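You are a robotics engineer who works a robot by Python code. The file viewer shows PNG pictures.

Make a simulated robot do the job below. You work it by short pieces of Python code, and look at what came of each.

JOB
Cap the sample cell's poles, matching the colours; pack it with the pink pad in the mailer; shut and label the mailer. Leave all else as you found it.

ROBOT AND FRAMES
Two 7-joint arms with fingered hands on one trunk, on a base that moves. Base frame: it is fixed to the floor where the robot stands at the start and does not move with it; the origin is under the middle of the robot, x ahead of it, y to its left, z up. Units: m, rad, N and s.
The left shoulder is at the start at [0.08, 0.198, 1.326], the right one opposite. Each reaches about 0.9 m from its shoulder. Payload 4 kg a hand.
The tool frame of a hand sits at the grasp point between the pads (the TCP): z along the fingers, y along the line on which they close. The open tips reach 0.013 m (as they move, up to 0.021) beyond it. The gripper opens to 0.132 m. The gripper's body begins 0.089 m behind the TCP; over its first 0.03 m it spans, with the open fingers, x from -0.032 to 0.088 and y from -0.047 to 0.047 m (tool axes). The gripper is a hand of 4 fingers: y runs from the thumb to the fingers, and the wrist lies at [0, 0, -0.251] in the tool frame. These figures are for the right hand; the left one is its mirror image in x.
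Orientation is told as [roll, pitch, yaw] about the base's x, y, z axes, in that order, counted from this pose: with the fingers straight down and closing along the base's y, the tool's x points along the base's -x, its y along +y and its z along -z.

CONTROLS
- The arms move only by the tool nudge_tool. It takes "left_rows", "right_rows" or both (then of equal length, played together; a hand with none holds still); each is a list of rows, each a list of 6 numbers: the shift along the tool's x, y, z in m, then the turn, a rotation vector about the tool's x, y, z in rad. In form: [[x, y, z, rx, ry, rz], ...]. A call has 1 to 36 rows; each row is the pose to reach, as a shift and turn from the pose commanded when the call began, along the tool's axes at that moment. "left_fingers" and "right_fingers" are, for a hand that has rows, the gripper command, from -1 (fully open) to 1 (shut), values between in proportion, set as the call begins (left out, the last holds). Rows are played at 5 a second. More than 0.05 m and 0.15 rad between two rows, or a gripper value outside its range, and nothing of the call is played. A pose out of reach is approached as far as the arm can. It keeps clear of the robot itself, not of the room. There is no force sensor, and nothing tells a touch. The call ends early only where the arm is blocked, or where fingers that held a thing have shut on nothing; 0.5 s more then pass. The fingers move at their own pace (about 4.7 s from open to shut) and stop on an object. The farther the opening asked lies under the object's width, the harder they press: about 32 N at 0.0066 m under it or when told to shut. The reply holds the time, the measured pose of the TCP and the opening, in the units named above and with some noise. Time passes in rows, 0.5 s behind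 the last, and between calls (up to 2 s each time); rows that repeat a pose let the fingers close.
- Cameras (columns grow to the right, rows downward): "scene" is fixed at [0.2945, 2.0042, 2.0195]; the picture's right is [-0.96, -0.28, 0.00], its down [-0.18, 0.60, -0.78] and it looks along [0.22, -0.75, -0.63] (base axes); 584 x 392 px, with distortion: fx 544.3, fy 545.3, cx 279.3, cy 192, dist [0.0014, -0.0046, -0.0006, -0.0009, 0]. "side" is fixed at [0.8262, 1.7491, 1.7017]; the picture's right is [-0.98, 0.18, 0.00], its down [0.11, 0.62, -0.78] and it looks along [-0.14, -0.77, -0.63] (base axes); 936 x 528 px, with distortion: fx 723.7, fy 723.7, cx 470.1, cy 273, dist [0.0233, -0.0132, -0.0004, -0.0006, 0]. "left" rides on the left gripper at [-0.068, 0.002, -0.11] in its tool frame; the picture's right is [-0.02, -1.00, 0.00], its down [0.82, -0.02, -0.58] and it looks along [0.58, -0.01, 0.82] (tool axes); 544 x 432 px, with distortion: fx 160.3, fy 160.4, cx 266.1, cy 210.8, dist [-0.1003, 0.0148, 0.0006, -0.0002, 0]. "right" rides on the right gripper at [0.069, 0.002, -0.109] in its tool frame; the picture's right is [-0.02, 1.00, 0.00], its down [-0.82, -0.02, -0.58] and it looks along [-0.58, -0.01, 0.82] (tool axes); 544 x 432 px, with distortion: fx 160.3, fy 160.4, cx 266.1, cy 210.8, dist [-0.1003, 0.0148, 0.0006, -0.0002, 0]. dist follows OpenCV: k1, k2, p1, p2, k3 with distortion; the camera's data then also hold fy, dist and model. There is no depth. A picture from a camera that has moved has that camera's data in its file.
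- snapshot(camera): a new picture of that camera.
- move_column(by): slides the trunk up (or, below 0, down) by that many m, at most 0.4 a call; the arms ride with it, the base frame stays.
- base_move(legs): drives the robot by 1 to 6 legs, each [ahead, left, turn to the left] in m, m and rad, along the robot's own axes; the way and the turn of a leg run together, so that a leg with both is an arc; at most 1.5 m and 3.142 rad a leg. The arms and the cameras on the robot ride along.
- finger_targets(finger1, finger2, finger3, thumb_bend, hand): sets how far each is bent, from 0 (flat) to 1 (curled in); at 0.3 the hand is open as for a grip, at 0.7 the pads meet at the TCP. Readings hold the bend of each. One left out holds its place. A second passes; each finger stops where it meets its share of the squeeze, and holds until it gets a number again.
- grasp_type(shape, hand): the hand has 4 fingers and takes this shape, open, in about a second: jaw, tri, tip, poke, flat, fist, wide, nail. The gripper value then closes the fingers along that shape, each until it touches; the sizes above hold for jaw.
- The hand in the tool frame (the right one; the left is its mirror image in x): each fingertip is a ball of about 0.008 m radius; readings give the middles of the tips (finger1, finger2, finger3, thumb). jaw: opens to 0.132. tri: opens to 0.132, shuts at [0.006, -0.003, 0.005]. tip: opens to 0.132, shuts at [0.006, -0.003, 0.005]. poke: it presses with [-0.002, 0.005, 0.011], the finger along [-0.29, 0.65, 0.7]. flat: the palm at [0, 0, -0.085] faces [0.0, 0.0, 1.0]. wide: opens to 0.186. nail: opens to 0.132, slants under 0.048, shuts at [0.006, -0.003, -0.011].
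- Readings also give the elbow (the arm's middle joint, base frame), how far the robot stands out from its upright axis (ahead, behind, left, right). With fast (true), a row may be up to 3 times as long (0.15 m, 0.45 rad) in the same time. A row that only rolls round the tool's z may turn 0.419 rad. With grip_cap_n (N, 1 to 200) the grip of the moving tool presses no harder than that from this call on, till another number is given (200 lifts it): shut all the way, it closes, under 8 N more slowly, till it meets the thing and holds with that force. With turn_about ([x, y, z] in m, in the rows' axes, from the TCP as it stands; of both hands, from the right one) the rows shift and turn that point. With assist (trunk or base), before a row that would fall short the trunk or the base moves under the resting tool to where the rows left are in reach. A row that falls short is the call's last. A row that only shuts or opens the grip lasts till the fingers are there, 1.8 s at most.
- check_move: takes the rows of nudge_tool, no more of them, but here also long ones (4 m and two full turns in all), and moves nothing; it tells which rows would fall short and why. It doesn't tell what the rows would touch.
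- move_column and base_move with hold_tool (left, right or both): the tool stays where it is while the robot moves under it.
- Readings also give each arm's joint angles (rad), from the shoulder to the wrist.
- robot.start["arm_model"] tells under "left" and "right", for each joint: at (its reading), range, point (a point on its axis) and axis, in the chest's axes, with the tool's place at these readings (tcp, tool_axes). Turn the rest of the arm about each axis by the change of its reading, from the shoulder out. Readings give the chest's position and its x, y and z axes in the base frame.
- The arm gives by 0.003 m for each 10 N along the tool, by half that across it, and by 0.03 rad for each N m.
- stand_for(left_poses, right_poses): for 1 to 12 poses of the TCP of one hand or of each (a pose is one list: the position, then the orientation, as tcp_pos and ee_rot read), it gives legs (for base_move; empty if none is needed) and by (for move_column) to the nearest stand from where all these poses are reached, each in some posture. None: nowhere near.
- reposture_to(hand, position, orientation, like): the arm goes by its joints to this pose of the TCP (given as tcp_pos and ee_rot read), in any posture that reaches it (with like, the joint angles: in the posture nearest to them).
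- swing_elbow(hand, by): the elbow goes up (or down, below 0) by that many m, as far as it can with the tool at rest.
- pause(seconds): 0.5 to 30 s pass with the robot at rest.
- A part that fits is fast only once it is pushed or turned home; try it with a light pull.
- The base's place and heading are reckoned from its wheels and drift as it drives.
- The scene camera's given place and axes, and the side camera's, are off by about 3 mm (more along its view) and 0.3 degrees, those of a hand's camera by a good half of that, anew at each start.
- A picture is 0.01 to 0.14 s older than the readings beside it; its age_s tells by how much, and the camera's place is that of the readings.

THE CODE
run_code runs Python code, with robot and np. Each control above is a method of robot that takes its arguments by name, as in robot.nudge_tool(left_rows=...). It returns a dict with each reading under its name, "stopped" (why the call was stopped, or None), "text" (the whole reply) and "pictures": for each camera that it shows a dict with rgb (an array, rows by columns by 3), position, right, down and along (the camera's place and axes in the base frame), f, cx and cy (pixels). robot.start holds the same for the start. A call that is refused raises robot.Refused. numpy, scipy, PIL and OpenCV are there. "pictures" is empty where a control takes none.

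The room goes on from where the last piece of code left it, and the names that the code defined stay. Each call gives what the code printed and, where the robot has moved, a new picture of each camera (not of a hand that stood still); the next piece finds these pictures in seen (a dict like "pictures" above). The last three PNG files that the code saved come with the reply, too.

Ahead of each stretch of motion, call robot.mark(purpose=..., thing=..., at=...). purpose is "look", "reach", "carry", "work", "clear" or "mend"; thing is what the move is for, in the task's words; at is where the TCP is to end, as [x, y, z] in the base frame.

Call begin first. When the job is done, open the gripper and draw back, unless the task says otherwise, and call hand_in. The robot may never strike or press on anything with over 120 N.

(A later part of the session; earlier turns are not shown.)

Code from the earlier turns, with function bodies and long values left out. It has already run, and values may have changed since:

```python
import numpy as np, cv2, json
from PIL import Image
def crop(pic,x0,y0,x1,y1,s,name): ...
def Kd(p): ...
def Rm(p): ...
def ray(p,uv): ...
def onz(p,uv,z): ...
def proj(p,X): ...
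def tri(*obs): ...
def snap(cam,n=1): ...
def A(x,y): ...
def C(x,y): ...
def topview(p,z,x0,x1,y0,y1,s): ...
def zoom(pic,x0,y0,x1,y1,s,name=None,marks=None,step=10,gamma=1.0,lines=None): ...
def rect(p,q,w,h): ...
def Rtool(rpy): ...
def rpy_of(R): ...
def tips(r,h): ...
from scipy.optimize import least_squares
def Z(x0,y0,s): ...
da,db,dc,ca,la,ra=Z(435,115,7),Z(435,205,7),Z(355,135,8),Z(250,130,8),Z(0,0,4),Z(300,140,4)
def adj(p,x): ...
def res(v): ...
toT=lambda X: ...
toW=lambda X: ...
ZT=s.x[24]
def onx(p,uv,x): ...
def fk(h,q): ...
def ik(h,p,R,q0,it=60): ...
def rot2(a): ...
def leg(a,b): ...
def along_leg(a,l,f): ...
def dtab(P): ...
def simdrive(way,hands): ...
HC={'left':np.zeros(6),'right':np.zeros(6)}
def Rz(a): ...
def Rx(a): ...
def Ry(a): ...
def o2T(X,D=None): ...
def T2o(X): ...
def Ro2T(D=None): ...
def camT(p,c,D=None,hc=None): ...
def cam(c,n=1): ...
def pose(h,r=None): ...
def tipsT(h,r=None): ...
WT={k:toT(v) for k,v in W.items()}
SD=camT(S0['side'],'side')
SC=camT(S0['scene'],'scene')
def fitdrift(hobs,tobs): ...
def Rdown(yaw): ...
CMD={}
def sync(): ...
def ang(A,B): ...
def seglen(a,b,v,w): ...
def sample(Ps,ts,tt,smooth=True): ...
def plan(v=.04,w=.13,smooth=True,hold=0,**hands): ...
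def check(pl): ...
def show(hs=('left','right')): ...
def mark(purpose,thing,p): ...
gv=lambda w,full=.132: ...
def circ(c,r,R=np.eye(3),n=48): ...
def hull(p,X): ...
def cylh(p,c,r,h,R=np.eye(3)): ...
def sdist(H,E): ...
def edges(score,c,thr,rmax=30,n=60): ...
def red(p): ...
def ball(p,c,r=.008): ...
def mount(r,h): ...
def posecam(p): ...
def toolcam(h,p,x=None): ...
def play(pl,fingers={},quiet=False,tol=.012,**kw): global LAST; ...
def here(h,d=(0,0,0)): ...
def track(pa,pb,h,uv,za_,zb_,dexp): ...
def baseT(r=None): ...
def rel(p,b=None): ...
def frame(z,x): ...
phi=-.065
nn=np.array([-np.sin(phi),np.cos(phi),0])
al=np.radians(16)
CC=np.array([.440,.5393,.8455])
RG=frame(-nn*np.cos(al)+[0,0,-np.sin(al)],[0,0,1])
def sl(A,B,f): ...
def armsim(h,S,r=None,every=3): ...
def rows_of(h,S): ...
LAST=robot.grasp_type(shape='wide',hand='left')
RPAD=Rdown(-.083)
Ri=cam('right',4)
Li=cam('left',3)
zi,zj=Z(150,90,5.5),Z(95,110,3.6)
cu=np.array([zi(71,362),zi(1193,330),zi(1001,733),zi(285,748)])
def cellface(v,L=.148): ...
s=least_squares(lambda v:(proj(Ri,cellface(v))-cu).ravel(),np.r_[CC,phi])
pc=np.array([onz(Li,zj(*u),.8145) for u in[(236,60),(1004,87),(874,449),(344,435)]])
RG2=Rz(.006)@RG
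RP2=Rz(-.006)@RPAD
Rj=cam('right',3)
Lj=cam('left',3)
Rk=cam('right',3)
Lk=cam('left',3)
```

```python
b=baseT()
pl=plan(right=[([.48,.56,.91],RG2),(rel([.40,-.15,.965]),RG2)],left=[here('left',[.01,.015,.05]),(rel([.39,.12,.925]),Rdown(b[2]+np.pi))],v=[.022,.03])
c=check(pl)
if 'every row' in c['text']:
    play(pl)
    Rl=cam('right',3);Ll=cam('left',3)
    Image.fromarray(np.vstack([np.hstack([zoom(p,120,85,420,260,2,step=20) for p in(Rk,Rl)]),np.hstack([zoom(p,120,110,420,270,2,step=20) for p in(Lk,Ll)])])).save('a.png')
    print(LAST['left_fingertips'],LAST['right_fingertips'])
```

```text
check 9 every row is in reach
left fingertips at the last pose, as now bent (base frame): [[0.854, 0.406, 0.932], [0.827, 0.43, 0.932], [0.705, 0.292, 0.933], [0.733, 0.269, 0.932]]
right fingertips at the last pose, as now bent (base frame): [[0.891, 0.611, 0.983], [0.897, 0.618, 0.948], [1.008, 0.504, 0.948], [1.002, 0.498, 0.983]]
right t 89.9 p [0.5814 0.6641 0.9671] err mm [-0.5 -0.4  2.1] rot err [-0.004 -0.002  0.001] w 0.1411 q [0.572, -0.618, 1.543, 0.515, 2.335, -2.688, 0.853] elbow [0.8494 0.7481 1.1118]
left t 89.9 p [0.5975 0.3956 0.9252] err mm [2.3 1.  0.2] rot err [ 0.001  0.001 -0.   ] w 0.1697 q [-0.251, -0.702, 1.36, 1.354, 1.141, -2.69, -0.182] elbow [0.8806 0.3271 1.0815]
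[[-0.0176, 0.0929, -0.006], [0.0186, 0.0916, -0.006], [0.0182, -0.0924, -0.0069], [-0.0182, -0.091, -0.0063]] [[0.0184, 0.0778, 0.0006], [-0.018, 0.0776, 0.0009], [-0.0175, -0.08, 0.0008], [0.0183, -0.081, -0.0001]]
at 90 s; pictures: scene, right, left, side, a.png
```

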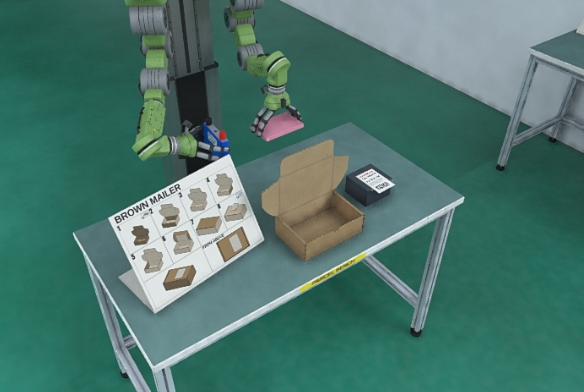

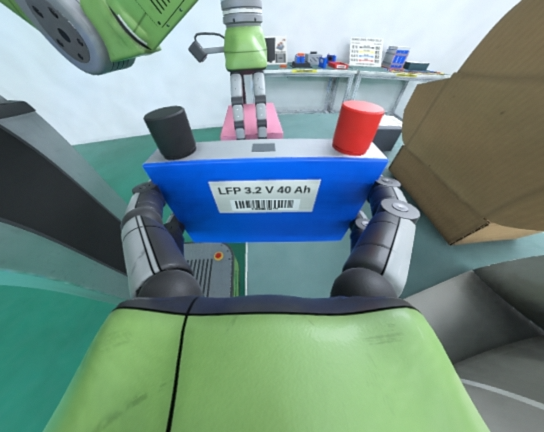

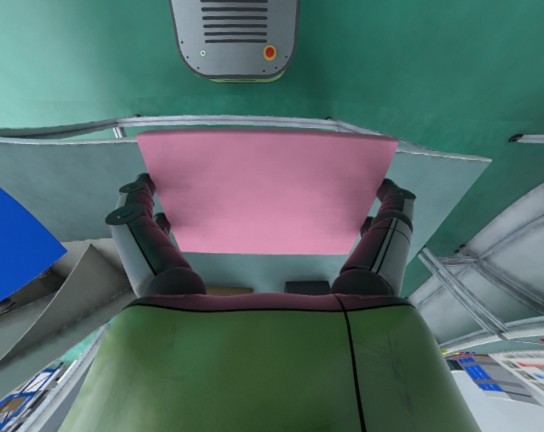

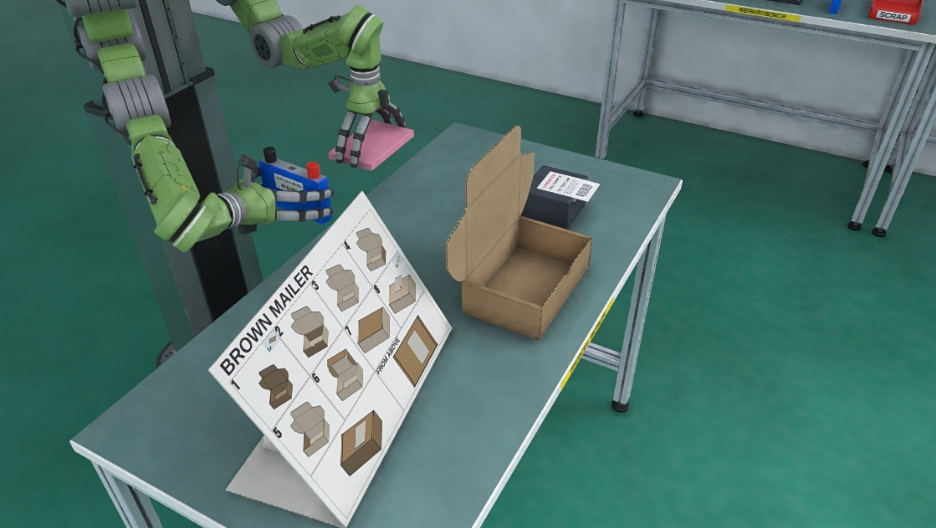

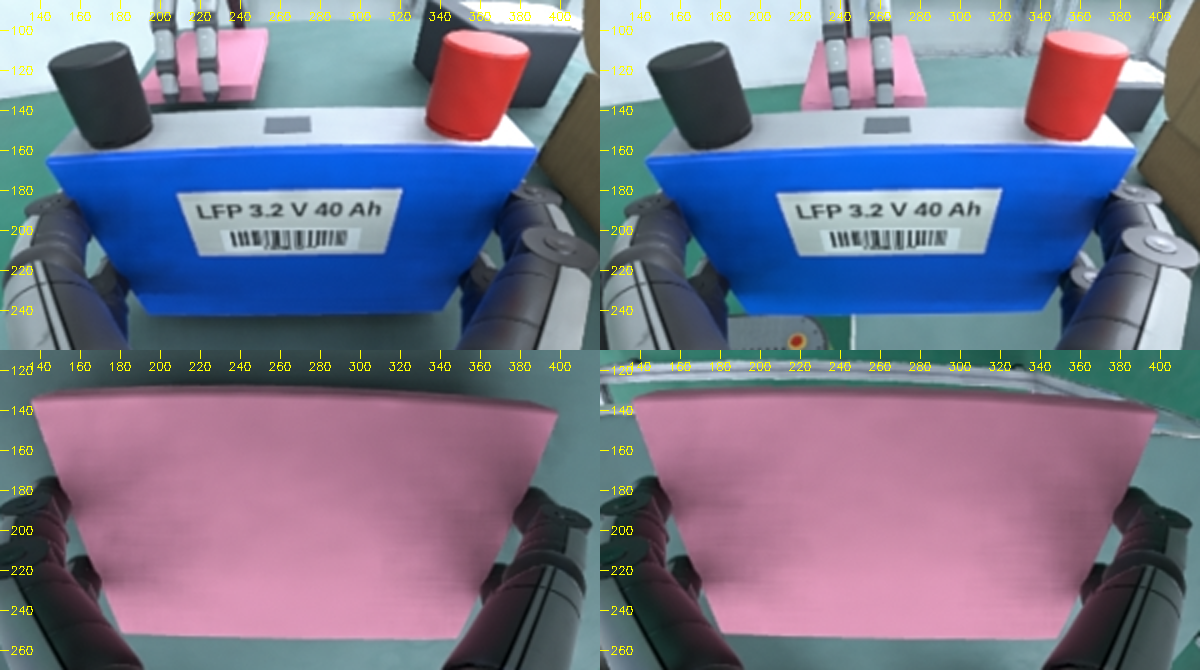

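```python
b=baseT();b[2]%=2*np.pi
way=[list(b),[.89,-.35,np.radians(125)],[-.28,-.33,np.radians(50)],[-.40,.53,0]]
r=LAST=robot.base_move(legs=[leg(np.array(a),b_) for a,b_ in zip(way[:-1],way[1:])])
print(r['stopped'],baseT(),r['text'][-60:]);sync();show();print(LAST['right_fingertips'],LAST['left_fingertips'])
```

```text
None [-0.4221  0.5238  0.0007] 438, 0.0014], [0.0003, -0.0022, 1.0]]
cut short: leg 1, 2, 3
left t 105.5 p [-0.0337  0.6418  0.9278] err mm [0. 0. 0.] rot err [0. 0. 0.] w 0.1697 q [-0.251, -0.702, 1.36, 1.354, 1.141, -2.69, -0.182] elbow [-0.321   0.7099  1.081 ]
right t 105.5 p [-0.0206  0.3741  0.9655] err mm [0. 0. 0.] rot err [0. 0. 0.] w 0.1414 q [0.572, -0.62, 1.543, 0.515, 2.335, -2.688, 0.853] elbow [-0.2889  0.2935  1.1092]
[[0.0182, 0.0788, -0.0003], [-0.0178, 0.0782, 0.0019], [-0.0175, -0.08, 0.0008], [0.0184, -0.0809, -0.0014]] [[-0.0176, 0.0929, -0.006], [0.0186, 0.0916, -0.006], [0.0182, -0.0924, -0.0069], [-0.0182, -0.0911, -0.0072]]
at 106 s; pictures: scene, right, left, side
```

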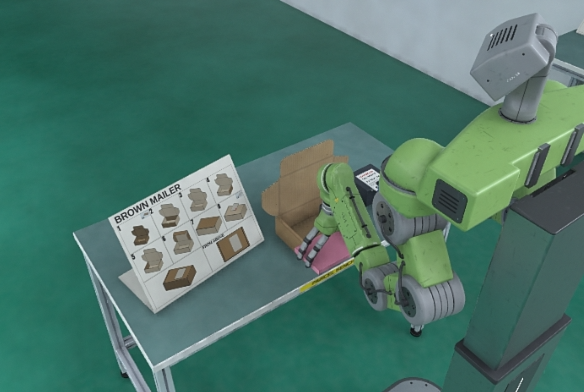

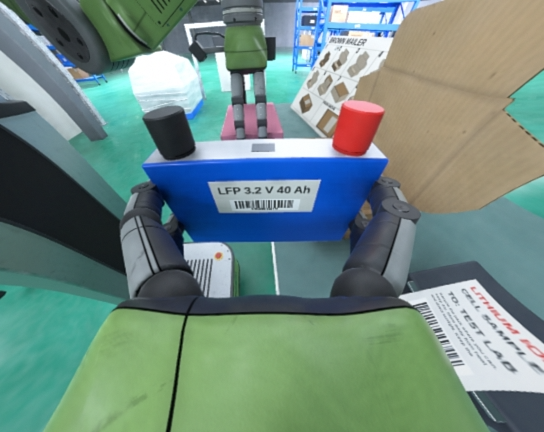

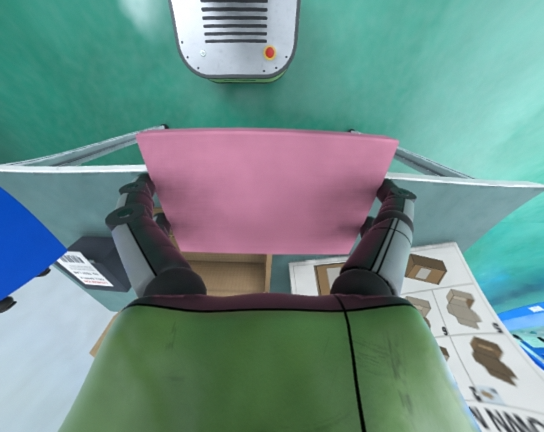

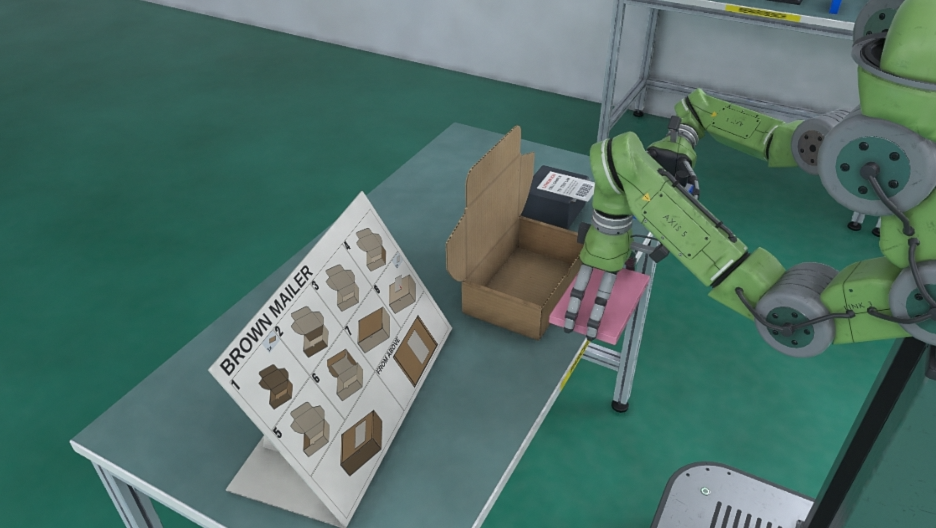

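```python
Rr,Lr=snap('right',3),snap('left',3);sd1=cam('side',4)
T1=np.vstack([tips(LAST,'left'),tips(LAST,'right')])
zoom(Rr,360,20,544,410,3,'a.png',step=20,marks=proj(camT(Rr,'right'),[WT[k] for k in['lab_BL','lab_FL','lab_FR','lab_BR','card_TR','lid_TR']]))
zoom(Lr,40,230,480,370,3,'b.png',step=20,marks=proj(camT(Lr,'left'),[WT[k] for k in['lab_BL','lab_FL','lab_FR','lab_BR','card_BR','earR_top']]))
zoom(sd1,540,255,660,355,8,'c.png',marks=proj(sd1,o2T(T1)));
```

```text
at 106 s; pictures: a.png, b.png, c.png
```

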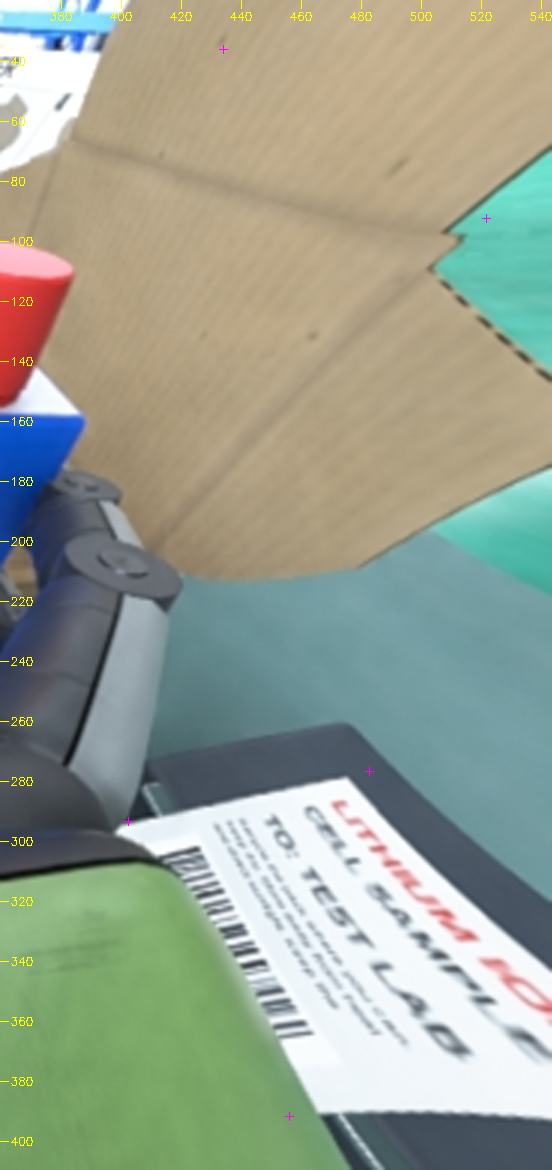

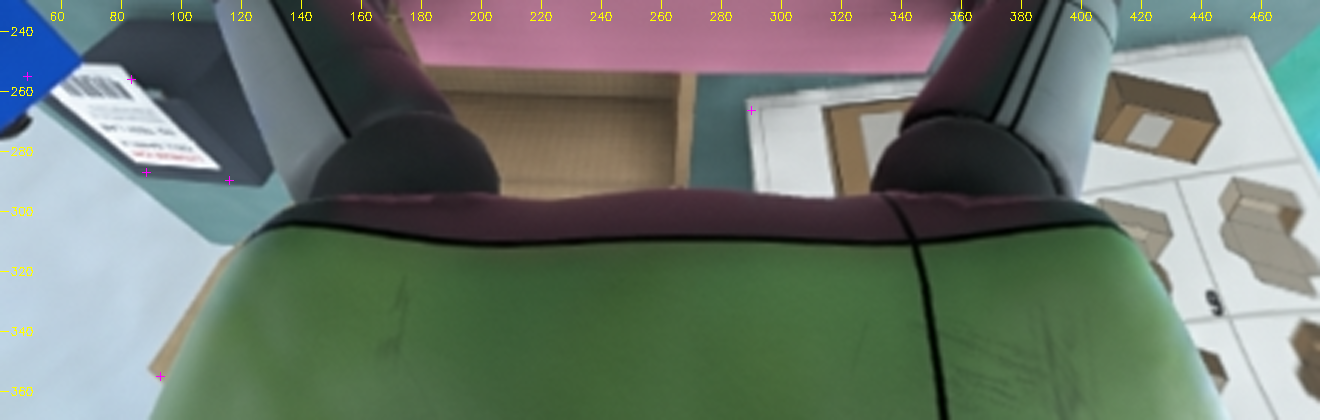

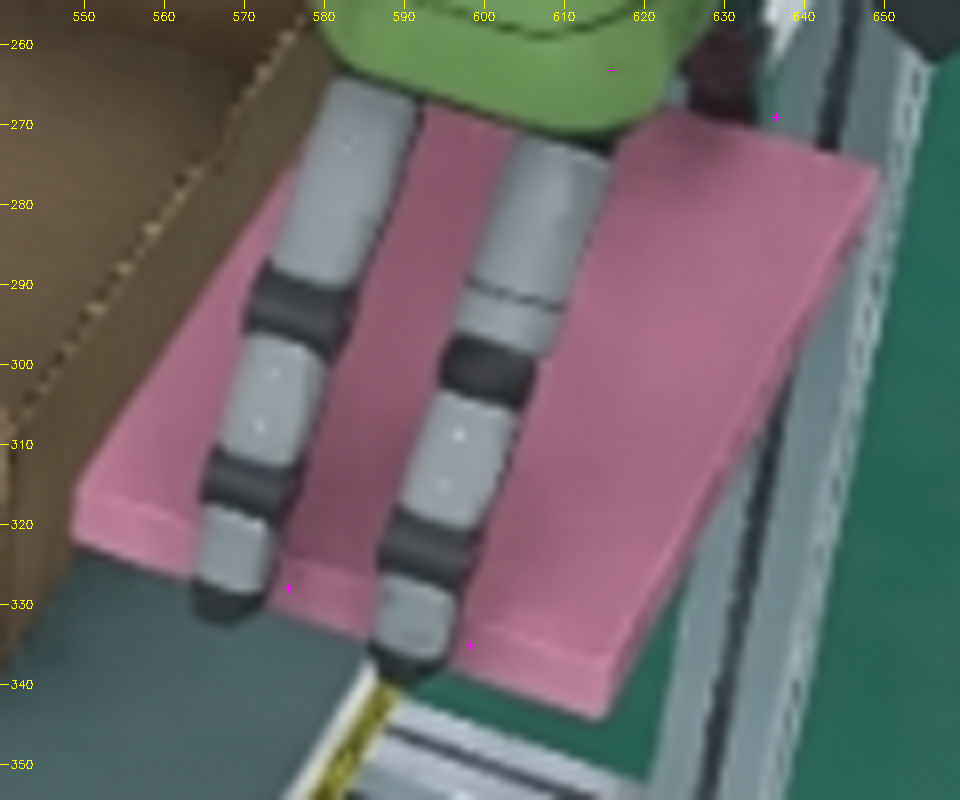

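```python
za,zb,zc_=Z(360,20,3),Z(40,230,3),Z(540,255,8)
HC['left']=np.array([0,0,0,.0008,.0004,0])
DR=fitdrift([(Rr,'right',WT['lab_BL'],za(347,776)),(Rr,'right',WT['lab_FL'],za(114,826)),(Lr,'left',WT['lab_BL'],zb(222,170)),(Lr,'left',WT['lab_BR'],zb(137,163)),(Lr,'left',WT['lab_FL'],zb(121,66)),(Lr,'left',WT['card_BR'],zb(746,99)),(Lr,'left',WT['earR_top'],zb(148,369))],
 [(SD,T1[2],zc_(229,586)),(SD,T1[3],zc_(409,645))])
sync();print(baseT());show()
RPi=Ry(-.04)@Rdown(np.pi);print(RPi[:,2])
RF=frame([np.sin(al),0,-np.cos(al)],[-1,0,0])
pl=plan(left=[([.06,.60,.925],sl(CMD['left'][1],RPi,.5)),([.157,.537,.905],RPi)],right=[([.0,.315,.97],sl(CMD['right'][1],RF,.55)),([.02,.30,.95],RF)],w=.12)
check(pl);armsim('right',pl['right'])
check(plan(left=[([.157,.537,.905],RPi),([.163,.537,.80],RPi)]))
```

```text
drift [ 0.0252 -0.0268  0.0551] [ 2.1  0.2 -0.1  1.  -0.2  0.9  0.1  0.9 -0.5  1.   0.8  0.5 -0.5  0.7 -0.  -1.3  0.1 -1.4]
[-0.413   0.5304 -0.0069]
left t 105.5 p [-0.0238  0.6454  0.9278] err mm [0. 0. 0.] rot err [0. 0. 0.] w 0.1697 q [-0.251, -0.702, 1.36, 1.354, 1.141, -2.69, -0.182] elbow [-0.3105  0.7157  1.081 ]
right t 105.5 p [-0.0126  0.3776  0.9655] err mm [0. 0. 0.] rot err [0. 0. 0.] w 0.1414 q [0.572, -0.62, 1.543, 0.515, 2.335, -2.688, 0.853] elbow [-0.2816  0.299   1.1092]
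[ 0.04    0.     -0.9992]
check 18 right hand would fall short: row 4, 5, 6, 7, 8, 9, 10, 11, 12, 13 (row 4: joint 3, 6 at its end (1 is at the shoulder); short by 0.009 m and 0.122 rad; another posture of the arm reaches the last pose; with assist the robot looks for a place from which the rows are in reach)
left fingertips at the last pose, as now bent (base frame): [[0.468, 0.699, 0.909], [0.495, 0.675, 0.911], [0.617, 0.812, 0.912], [0.59, 0.835, 0.91]]
right fingertips at the last pose, as now bent (base frame): [[0.322, 0.739, 0.945], [0.348, 0.715, 0.953], [0.243, 0.597, 0.955], [0.215, 0.62, 0.946]]
right 0 [ 0.56 -0.57  1.55  0.5   2.33 -2.76  0.84] 0.0 elbow [-0.27  0.29  1.12] wrist [-0.02  0.13  1.05]
right 3 [ 0.51 -0.49  1.65  0.4   2.21 -2.86  0.65] 0.0061 elbow [-0.25  0.28  1.14] wrist [0.01 0.14 1.1 ]
right 6 [ 0.44 -0.49  1.65  0.52  2.01 -2.86  0.42] 0.0151 elbow [-0.25  0.29  1.14] wrist [0.03 0.16 1.14]
right 9 [ 0.37 -0.57  1.65  0.75  1.81 -2.86  0.2 ] 0.0107 elbow [-0.26  0.3   1.13] wrist [0.02 0.19 1.18]
right 12 [ 0.27 -0.63  1.55  1.08  1.61 -2.85 -0.02] 0.0 elbow [-0.28  0.31  1.11] wrist [0.   0.23 1.21]
right 15 [ 0.17 -0.53  1.14  1.57  1.38 -2.79 -0.28] 0.0 elbow [-0.29  0.32  1.06] wrist [-0.03  0.27  1.2 ]
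right 17 [ 0.1  -0.41  0.78  1.91  1.13 -2.65 -0.55] 0.0 elbow [-0.3   0.33  1.02] wrist [-0.05  0.3   1.19]
check 11 every row is in reach
left fingertips at the last pose, as now bent (base frame): [[0.472, 0.695, 0.804], [0.499, 0.671, 0.806], [0.622, 0.808, 0.807], [0.594, 0.831, 0.805]]
at 106 s; pictures: scene, side
```

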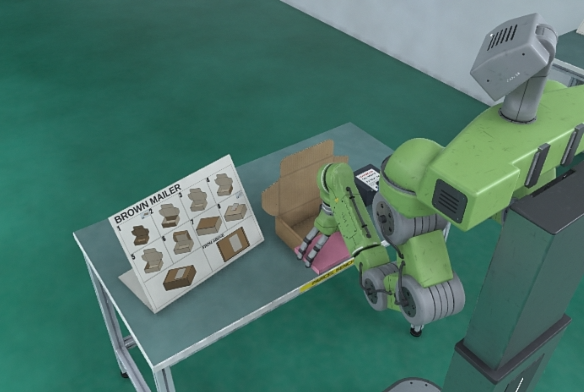

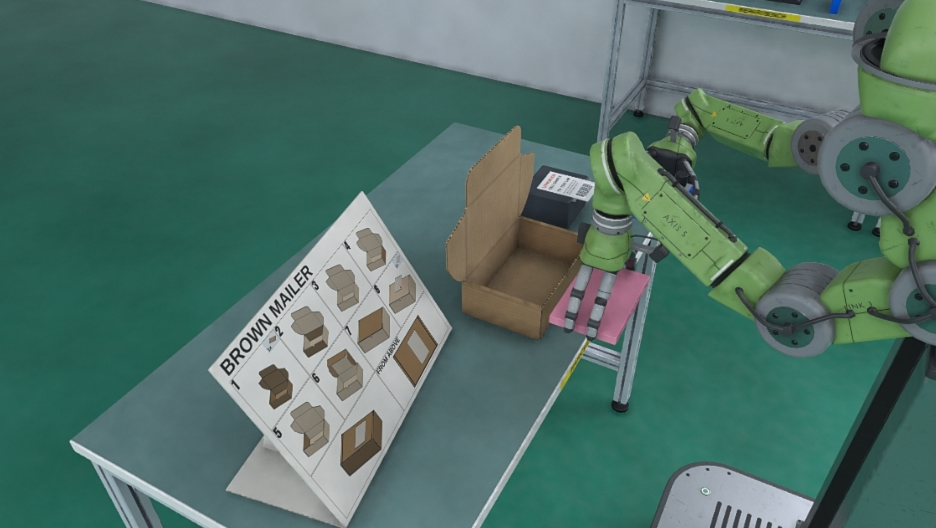

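```python
Rm_=Rz(-.15)@Ry(-.12)@sl(CMD['right'][1],RF,.45)
pl=plan(left=[([.06,.60,.928],sl(CMD['left'][1],RPi,.5)),([.157,.537,.905],RPi)],right=[([.03,.32,.96],Rm_),([.03,.305,.935],RF)],w=.12)
c=check(pl)
CELLT=np.array([[x,y,z] for x in(-.046,.068) for y in(-.085,.085) for z in(-.0135,.0135)])@(RG.T@frame(-nn,[0,0,1])).T
Pc=np.vstack([p+CELLT@R.T for p,R in pl['right']]);print(Pc.min(0),Pc.max(0),Pc[Pc[:,0]>.10][:,2].min() if (Pc[:,0]>.10).any() else None)
if 'every row' in c['text']:
    mark('carry','pink pad',[.163,.537,.808])
    play(pl)
    Lm=cam('left',3)
    BOXI=np.array([[.077,.427,.875],[.226,.427,.875],[.226,.646,.875],[.077,.646,.875],[.077,.427,.875]])
    def dense(P,n=12): return np.vstack([np.linspace(a,b_,n) for a,b_ in zip(P[:-1],P[1:])])
    zoom(Lm,70,60,470,320,3,'a.png',step=20,lines=[proj(Lm,dense(BOXI))])
```

```text
check 19 every row is in reach
left fingertips at the last pose, as now bent (base frame): [[0.468, 0.699, 0.909], [0.495, 0.675, 0.911], [0.617, 0.812, 0.912], [0.59, 0.835, 0.91]]
right fingertips at the last pose, as now bent (base frame): [[0.333, 0.736, 0.93], [0.359, 0.712, 0.938], [0.253, 0.594, 0.939], [0.226, 0.618, 0.931]]
[-0.0952  0.2131  0.8851] [0.1264 0.4097 1.0545] 0.935252527164731
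left t 110.5 p [0.1555 0.5392 0.9033] err mm [-1.5  2.2 -1.7] rot err [ 0.001 -0.002  0.004] w 0.1696 q [-0.374, 0.216, 0.913, 0.689, 0.775, -2.224, -0.405] elbow [-0.1396  0.652   1.1149]
right t 110.5 p [0.0306 0.3059 0.9352] err mm [0.6 0.9 0.2] rot err [-0.002  0.006 -0.   ] w 0.1406 q [0.08, -0.572, 1.037, 1.682, 0.922, -2.386, -0.745] elbow [-0.3178  0.3276  1.0435]
at 111 s; pictures: scene, right, left, side, a.png
```

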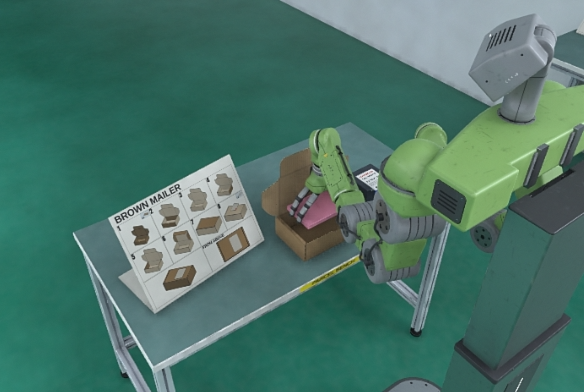

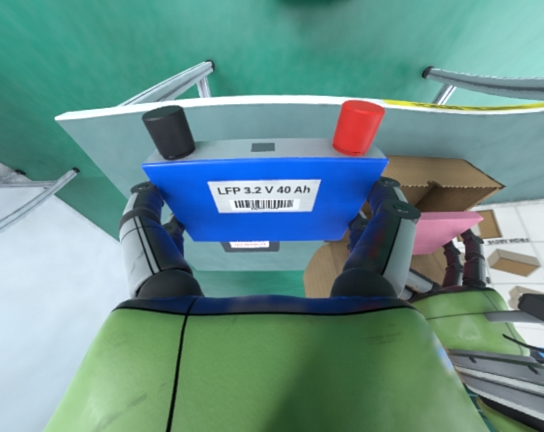

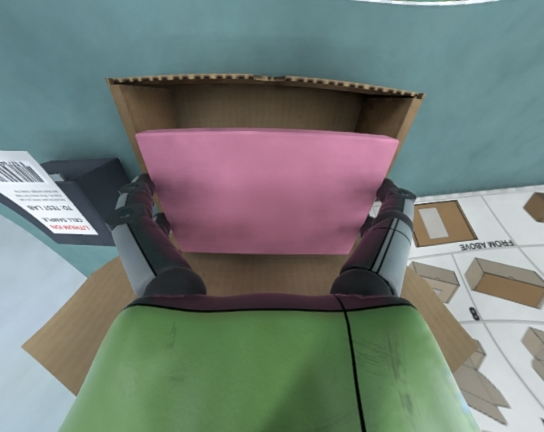

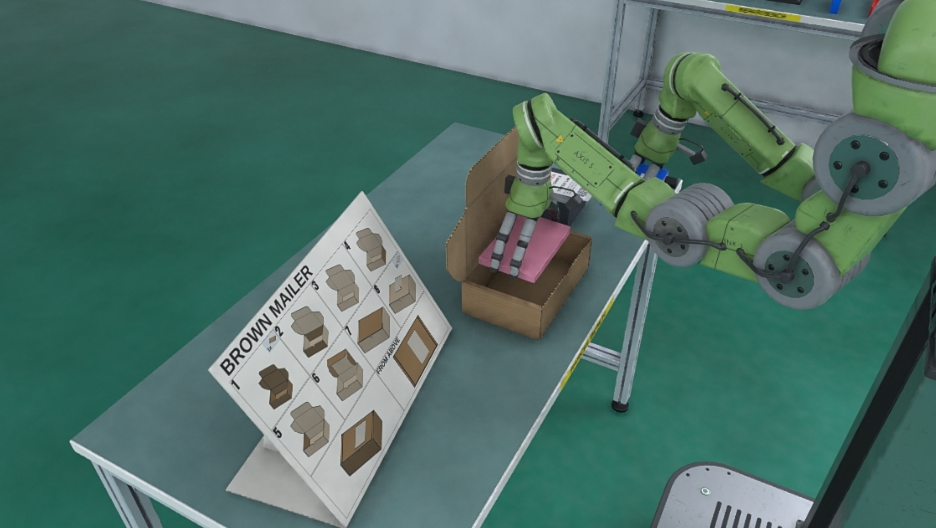

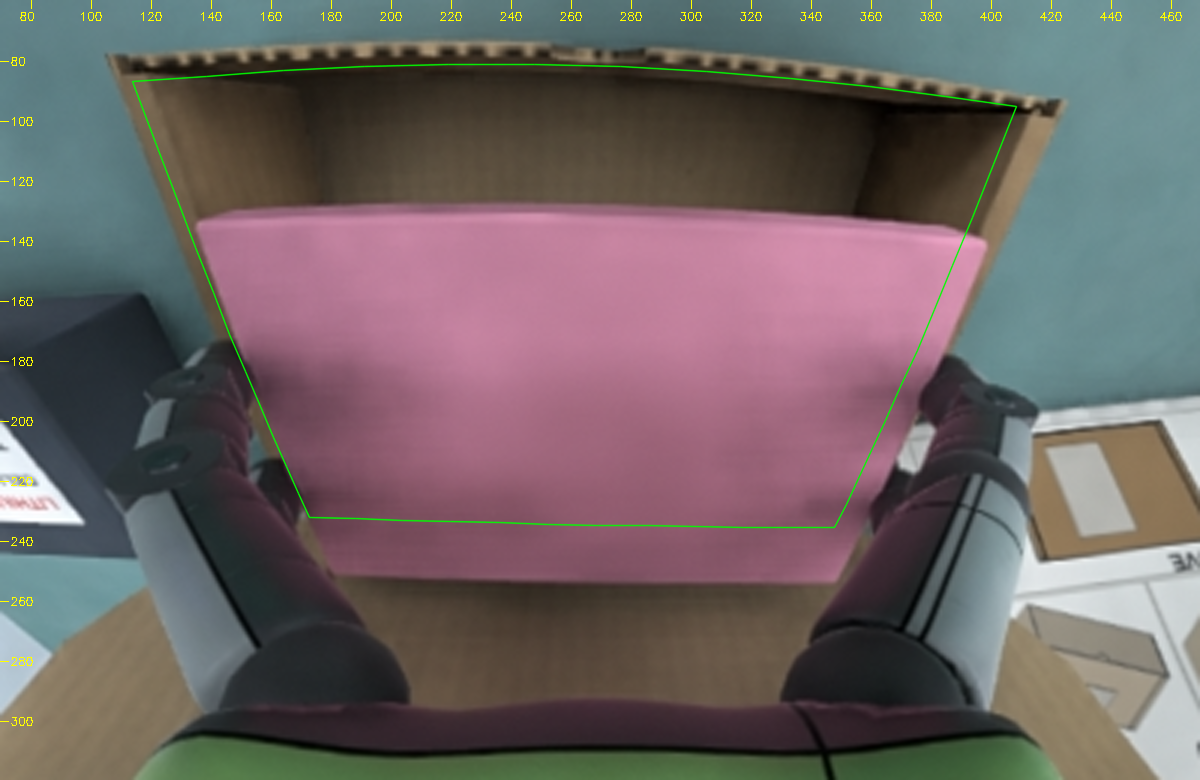

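```python
zm=Z(70,60,3)
for u in[(107,54),(1067,100),(148,72),(1028,112),(213,338),(950,350)]: print(onz(Lm,zm(*u),.875))
def onxT(p,uv,x):
    o,v=ray(p,uv);return o+v*(x-o[0])/v[0]
print(posecam(Lm)[0])
Image.fromarray(np.hstack([zoom(Lm,0,240,150,410,4,step=20),zoom(Lm,390,240,540,410,4,step=20)])).save('a.png')
print(tri((Lm,(21.5,347.5)),(SD,da(697,259)),(SC,ca(791,206))),tri((Lm,(479,348)),(SD,db(79,262)),(SC,ca(93,506))))
R_=camT(Rr,'right')
for n,u in[('flap root',(443,231)),('lid corner',(462,237)),('ear root',(430,268)),('ear low',(360,567)),('ear crease low',(160,545)),('left lid corner',(70,140))]: print(n,onxT(R_,za(*u),.2255))
```

```text
[0.0713 0.4233 0.875 ]
[0.0742 0.6591 0.875 ]
[0.0754 0.4321 0.875 ]
[0.0778 0.6499 0.875 ]
[0.1462 0.4206 0.875 ]
[0.1442 0.6578 0.875 ]
[0.1578 0.5415 0.902 ]
(array([0.2272, 0.3652, 0.994 ]), [0.0005293208898258814, 0.00038810901373100893, 0.0004559787799637114]) (array([0.2277, 0.7082, 0.9949]), [0.0011545386003810076, 0.0009869466544483961, 0.00018942861981373026])
flap root [0.2255 0.436  1.0243]
lid corner [0.2255 0.4309 1.0235]
ear root [0.2255 0.4298 1.0165]
ear low [0.2255 0.3671 0.9401]
ear crease low [0.2255 0.4293 0.8833]
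left lid corner [0.2255 0.6373 1.0234]
at 111 s; pictures: a.png
```

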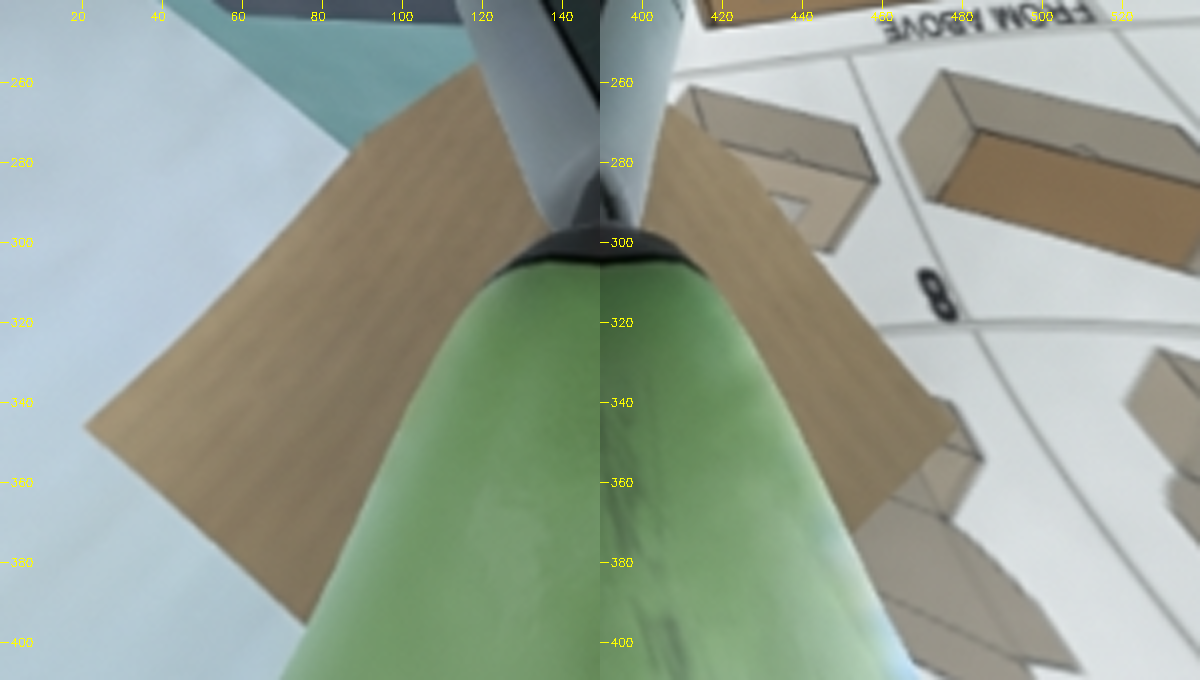

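```python
RPi2=Rz(-.008)@RPi
play(plan(left=[([.159,.5348,.888],RPi2),([.163,.5348,.83],RPi2),([.163,.5348,.8125],RPi2)],v=[.008,.02,.007]))
Ln=cam('left',2)
mark('clear','pink pad',[.05,.80,.95])
play(plan(left=[here('left')]),fingers={'left':gv(.177,.186)})
print(LAST['left_fingertips'])
Lo=cam('left',2)
Image.fromarray(np.hstack([zoom(p,70,40,470,320,1.7,step=20,gamma=.7) for p in(Ln,Lo)])).save('a.png')
zoom(cam('side',3),430,180,620,350,6,'b.png');
```

```text
left t 112.5 p [0.1623 0.5363 0.8109] err mm [-0.7  1.5 -1.6] rot err [ 0.001 -0.001  0.004] w 0.1696 q [-0.372, 0.312, 0.637, 0.653, 0.593, -1.897, -0.592] elbow [-0.1371  0.65    1.0914]
left t 113.6 p [0.162  0.5363 0.8112] err mm [-1.   1.5 -1.3] rot err [ 0.003 -0.001  0.003] w 0.1761 q [-0.372, 0.311, 0.639, 0.653, 0.593, -1.899, -0.592] elbow [-0.1371  0.65    1.0914]
[[-0.018, 0.0968, -0.0082], [0.018, 0.0958, -0.0089], [0.0179, -0.0967, -0.0083], [-0.0186, -0.0964, -0.0098]]
at 114 s; pictures: scene, left, side, a.png, b.png
```

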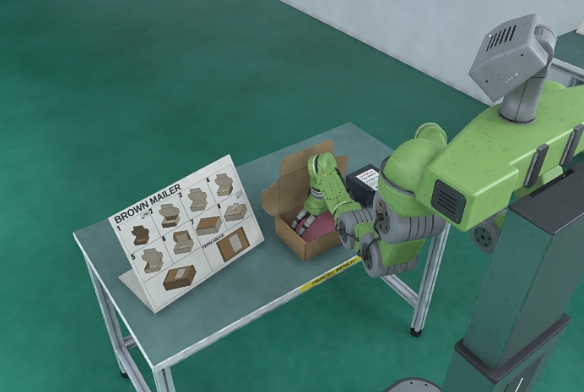

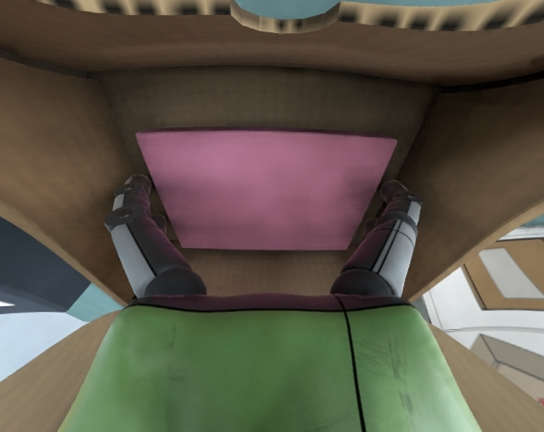

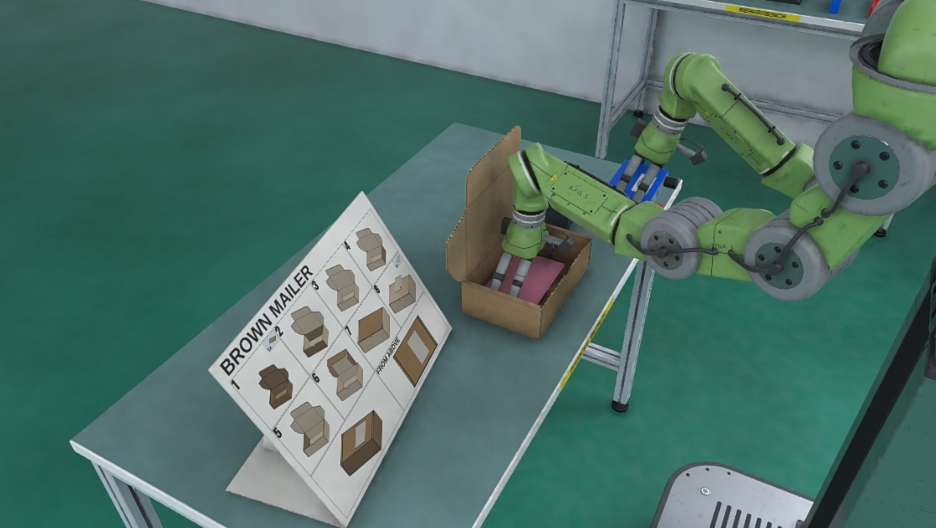

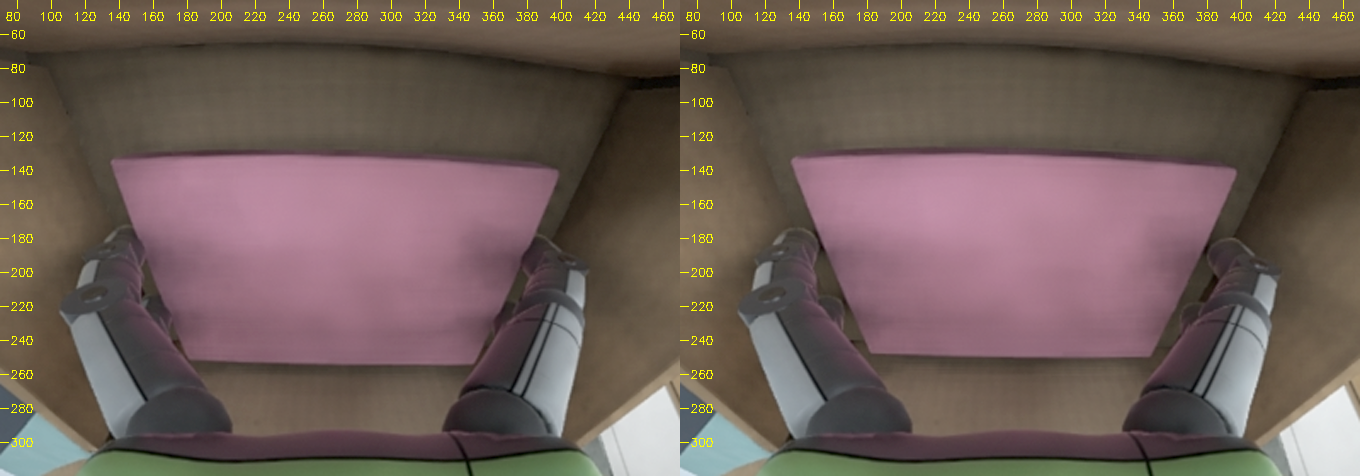

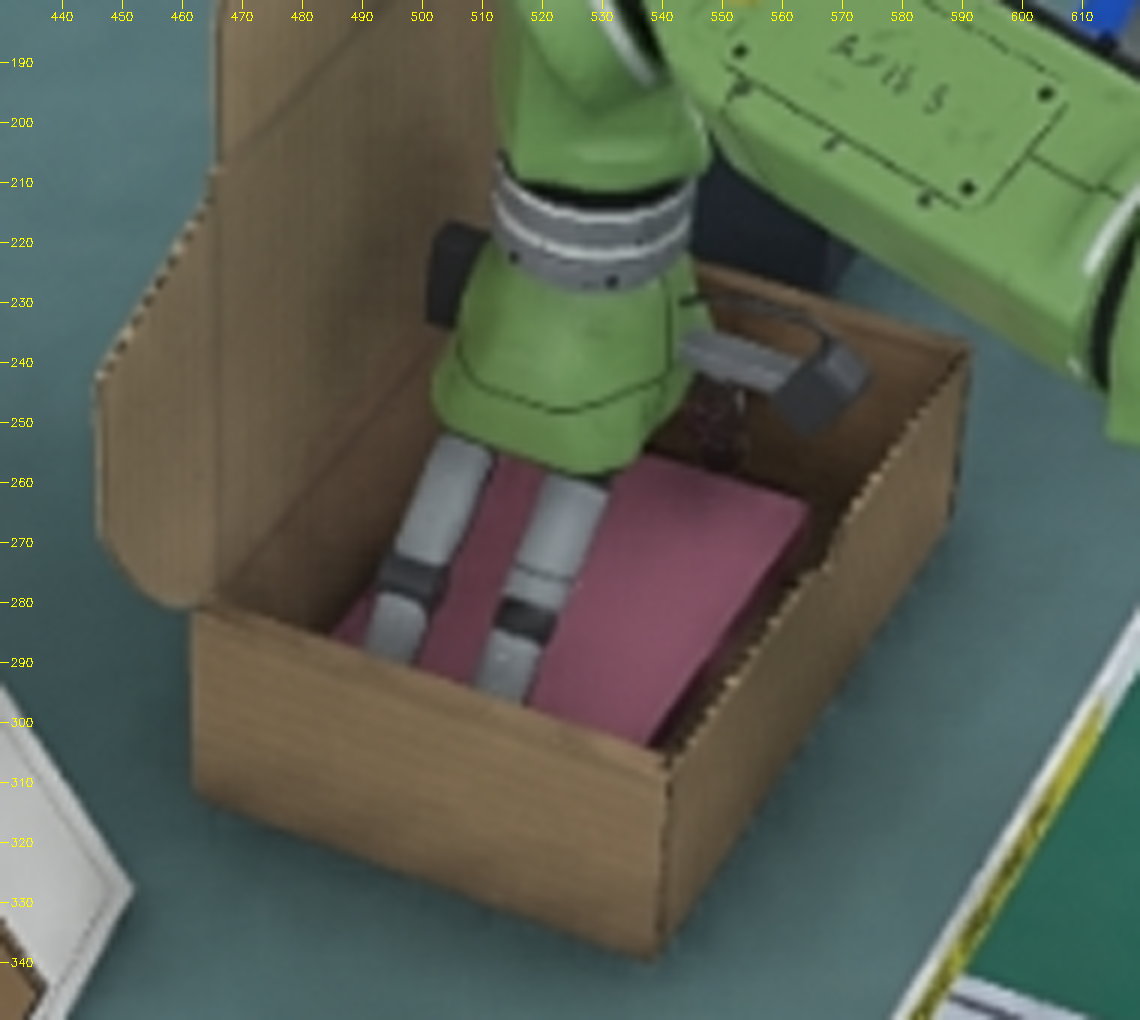

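```python
HX,HZ,YC=.2272,.8735,.5365;LW=.1067;LL=.150;FLn=.066
BOXP=np.zeros(3) # box offset dx,dy,yaw
def B2T(X): return (np.array(X)-[.15,YC,0])@Rz(BOXP[2]).T+[.15+BOXP[0],YC+BOXP[1],0]
def lidax(a):
    a=np.radians(a);return np.array([-np.cos(a),0,np.sin(a)]),np.array([-np.sin(a),0,-np.cos(a)])
def earpose(h,a,th,r=.038,s_=.102,gam=42,back=0):
    sg=1 if h=='left' else -1;u,n=lidax(a);t=np.radians(th);g=np.radians(gam)
    e=np.array([0,sg,0])*np.cos(t)+n*np.sin(t)
    R=frame(-(e*np.sin(g)+u*np.cos(g)),-sg*(u*np.sin(g)-e*np.cos(g)))
    return B2T(np.array([HX,YC+sg*LW,HZ])+u*s_+e*r-R[:,2]*back),Rz(BOXP[2])@R
EAR=np.array([(0,0),(.016,.03),(.045,.053),(.067,.0645),(.121,.0645),(.143,0)])
def lidlines(a,tl,tr,be):
    u,n=lidax(a);H=np.array([HX,YC,HZ]);y=np.array([0,1.,0]);L=[np.array([H+y*LW,H+y*LW+u*LL,H-y*LW+u*LL,H-y*LW,H+y*LW])]
    for sg,t in((1,tl),(-1,tr)):
        t=np.radians(t);e=y*sg*np.cos(t)+n*np.sin(t);L.append(np.array([H+sg*y*LW+u*s_+e*r for s_,r in EAR]))
    f=u*np.cos(np.radians(be))+n*np.sin(np.radians(be))
    L.append(np.array([H+u*LL+y*a_+f*d for a_,d in[(.101,0),(.101,.05),(.096,.061),(.085,.066),(-.085,.066),(-.096,.061),(-.101,.05),(-.101,0)]]))
    L.append(np.array([[.229,.418,.875],[.0735,.418,.875],[.0735,.655,.875],[.229,.655,.875]]))
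    L.append(np.array([[.0735,.418,.875],[.0735,.418,ZT],[.0735,.655,ZT],[.0735,.655,.875],[.0735,.655,ZT],[.229,.655,ZT],[.229,.655,.875]]))
    return [B2T(l) for l in L]
def ov(p,*st): return [proj(p,dense(l,6)) for l in lidlines(*st)]
RL0=earpose('left',90,0)[1];RR0=earpose('right',90,0)[1]
RF2=Rz(-.004)@Ry(-.004)@RF
pl=plan(left=[here('left',[-.002,0,.035]),here('left',[-.012,0,.10]),([.09,.72,.945],sl(RPi2,RL0,.2)),([.08,.79,.98],sl(RPi2,RL0,.55))],
        right=[here('right'),here('right',[.005,.005,0]),([.10,.45,.93],RF2),([.165,.5355,.912],RF2)],v=[.015,.03,.04,.028])
check(pl)
for h in('left','right'):
    S=plan(**{h:[here(h,[-.01,0,.1*(h=='left')]),earpose(h,90,0,back=.06),earpose(h,90,0)]+[earpose(h,90,t) for t in(30,60,98)]+[earpose(h,a,98) for a in(65,43)]})
    check(S);armsim(h,S[h],every=6)
```

```text
check 16 every row is in reach
left fingertips at the last pose, as now bent (base frame): [[0.653, 0.901, 1.009], [0.686, 0.905, 0.996], [0.661, 1.093, 0.964], [0.628, 1.09, 0.979]]
right fingertips at the last pose, as now bent (base frame): [[0.587, 0.817, 0.907], [0.613, 0.794, 0.915], [0.507, 0.677, 0.916], [0.48, 0.7, 0.908]]
check 37 left hand would fall short: row 19 (row 19: joint 7 at its end (1 is at the shoulder); short by 0.018 m and 0.209 rad; another posture of the arm reaches the last pose; with assist the robot looks for a place from which the rows are in reach)
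left fingertips at the last pose, as now bent (base frame): [[0.639, 0.935, 0.922], [0.635, 0.932, 0.887], [0.522, 0.777, 0.907], [0.524, 0.781, 0.942]]
left 0 [-0.38  0.25  0.79  0.69  0.69 -2.08 -0.5 ] 0.0 elbow [-0.14  0.65  1.1 ] wrist [0.15 0.53 1.11]
left 6 [-0.16  0.36  1.1   0.36  1.16 -2.4   0.07] 0.0 elbow [-0.1   0.69  1.18] wrist [0.2  0.64 1.22]
left 12 [ 0.2   0.69  0.91  0.06  1.46 -2.36  0.43] 0.0 elbow [-0.06  0.78  1.23] wrist [0.24 0.84 1.22]
left 18 [ 0.23  0.3   1.12  0.25  1.42 -2.04  0.74] 0.0 elbow [-0.11  0.77  1.17] wrist [0.19 0.84 1.16]
left 24 [ 0.09 -0.53  1.61  0.73  0.88 -1.46  1.29] 0.0 elbow [-0.25  0.73  1.13] wrist [0.06 0.76 1.16]
left 30 [-0.31 -0.67  1.62  0.86  0.02 -1.3   2.43] 0.0 elbow [-0.28  0.71  1.12] wrist [0.01 0.61 1.15]
left 36 [-0.38 -0.28 -0.1   1.99 -1.07 -0.52  3.  ] 0.0413 elbow [-0.4   0.75  0.99] wrist [-0.11  0.64  0.96]
check 36 right hand would fall short: row 27, 28, 29, 30, 31, 32, 33, 34, 35, 36 (row 27: the arm would meet the other arm; short by 0.008 m and 0.157 rad; another posture of the arm reaches the last pose; with assist the robot looks for a place from which the rows are in reach)
right fingertips at the last pose, as now bent (base frame): [[0.394, 0.644, 0.926], [0.398, 0.646, 0.89], [0.513, 0.753, 0.906], [0.51, 0.752, 0.943]]
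right 0 [ 0.1  -0.61  1.1   1.64  0.98 -2.44 -0.64] 0.0 elbow [-0.31  0.33  1.05] wrist [-0.04  0.3   1.18]
right 6 [ 0.19 -0.1   1.41  0.62  1.37 -2.6   0.14] 0.0 elbow [-0.18  0.3   1.14] wrist [0.12 0.24 1.22]
right 12 [ 0.24  0.64  0.95  0.1   1.5  -2.33  0.56] 0.0 elbow [-0.07  0.26  1.22] wrist [0.23 0.19 1.22]
right 18 [ 0.18  0.07  1.32  0.34  1.32 -1.89  0.84] 0.0 elbow [-0.15  0.3   1.15] wrist [0.15 0.24 1.16]
right 24 [-0.04 -0.61  1.64  0.8   0.67 -1.35  1.52] 0.0 elbow [-0.26  0.33  1.12] wrist [0.04 0.34 1.16]
right 30 [-0.4  -0.78  1.56  0.96 -0.2  -1.12  2.54] 0.0001 elbow [-0.3   0.34  1.1 ] wrist [-0.02  0.46  1.12]
right 35 [-0.45 -0.25 -0.12  1.99 -1.05 -0.59  3.  ] 0.0453 elbow [-0.39  0.3   0.98] wrist [-0.11  0.43  0.97]
at 114 s; pictures: scene, side
```

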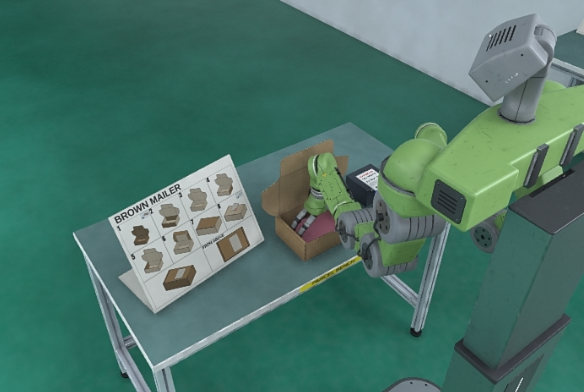

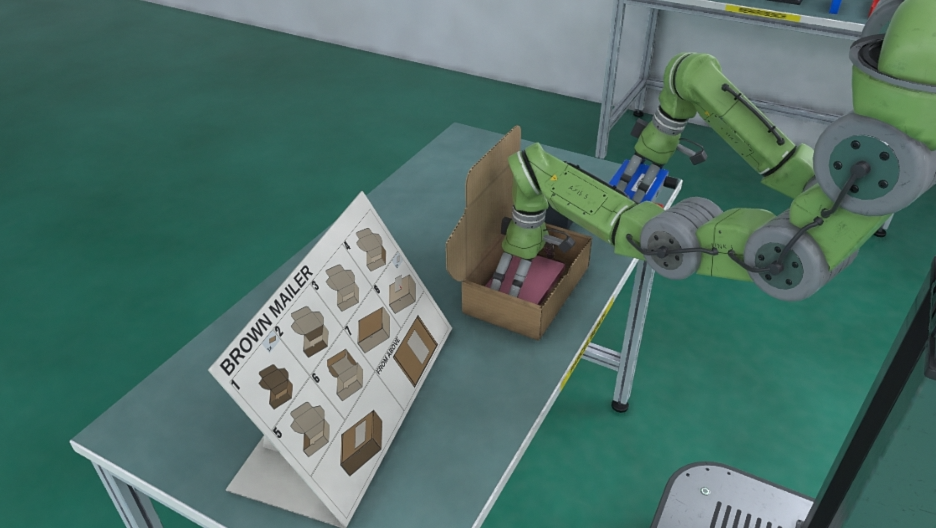

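```python
mark('carry','sample cell',[.174,.5365,.831])
play(pl)
Rp=cam('right',3);Lp=cam('left',3);print(posecam(Rp)[0],LAST['right_fingertips'])
zoom(Rp,50,60,490,330,3,'a.png',step=20,lines=ov(Rp,90,0,0,0),gamma=.8)
zoom(Lp,0,0,544,330,2.3,'b.png',step=20,lines=ov(Lp,90,0,0,0),gamma=.8);
```

```text
left t 117.8 p [0.0792 0.793  0.9765] err mm [-0.8  3.  -3.5] rot err [-0.002  0.002  0.001] w 0.1774 q [0.358, -0.031, 1.588, 0.215, 1.529, -2.724, 0.192] elbow [-0.1769  0.7829  1.1844]
right t 117.8 p [0.1653 0.5376 0.9104] err mm [ 0.3  2.1 -1.6] rot err [0.    0.002 0.003] w 0.1408 q [-0.454, 0.103, 0.81, 1.031, 0.581, -2.075, -0.447] elbow [-0.1778  0.4055  1.0769]
[0.1657 0.5368 0.9125] [[0.0182, 0.0786, -0.0006], [-0.0178, 0.0782, 0.0019], [-0.0175, -0.08, 0.0008], [0.0184, -0.0809, -0.0014]]
at 118 s; pictures: scene, right, left, side, a.png, b.png
```

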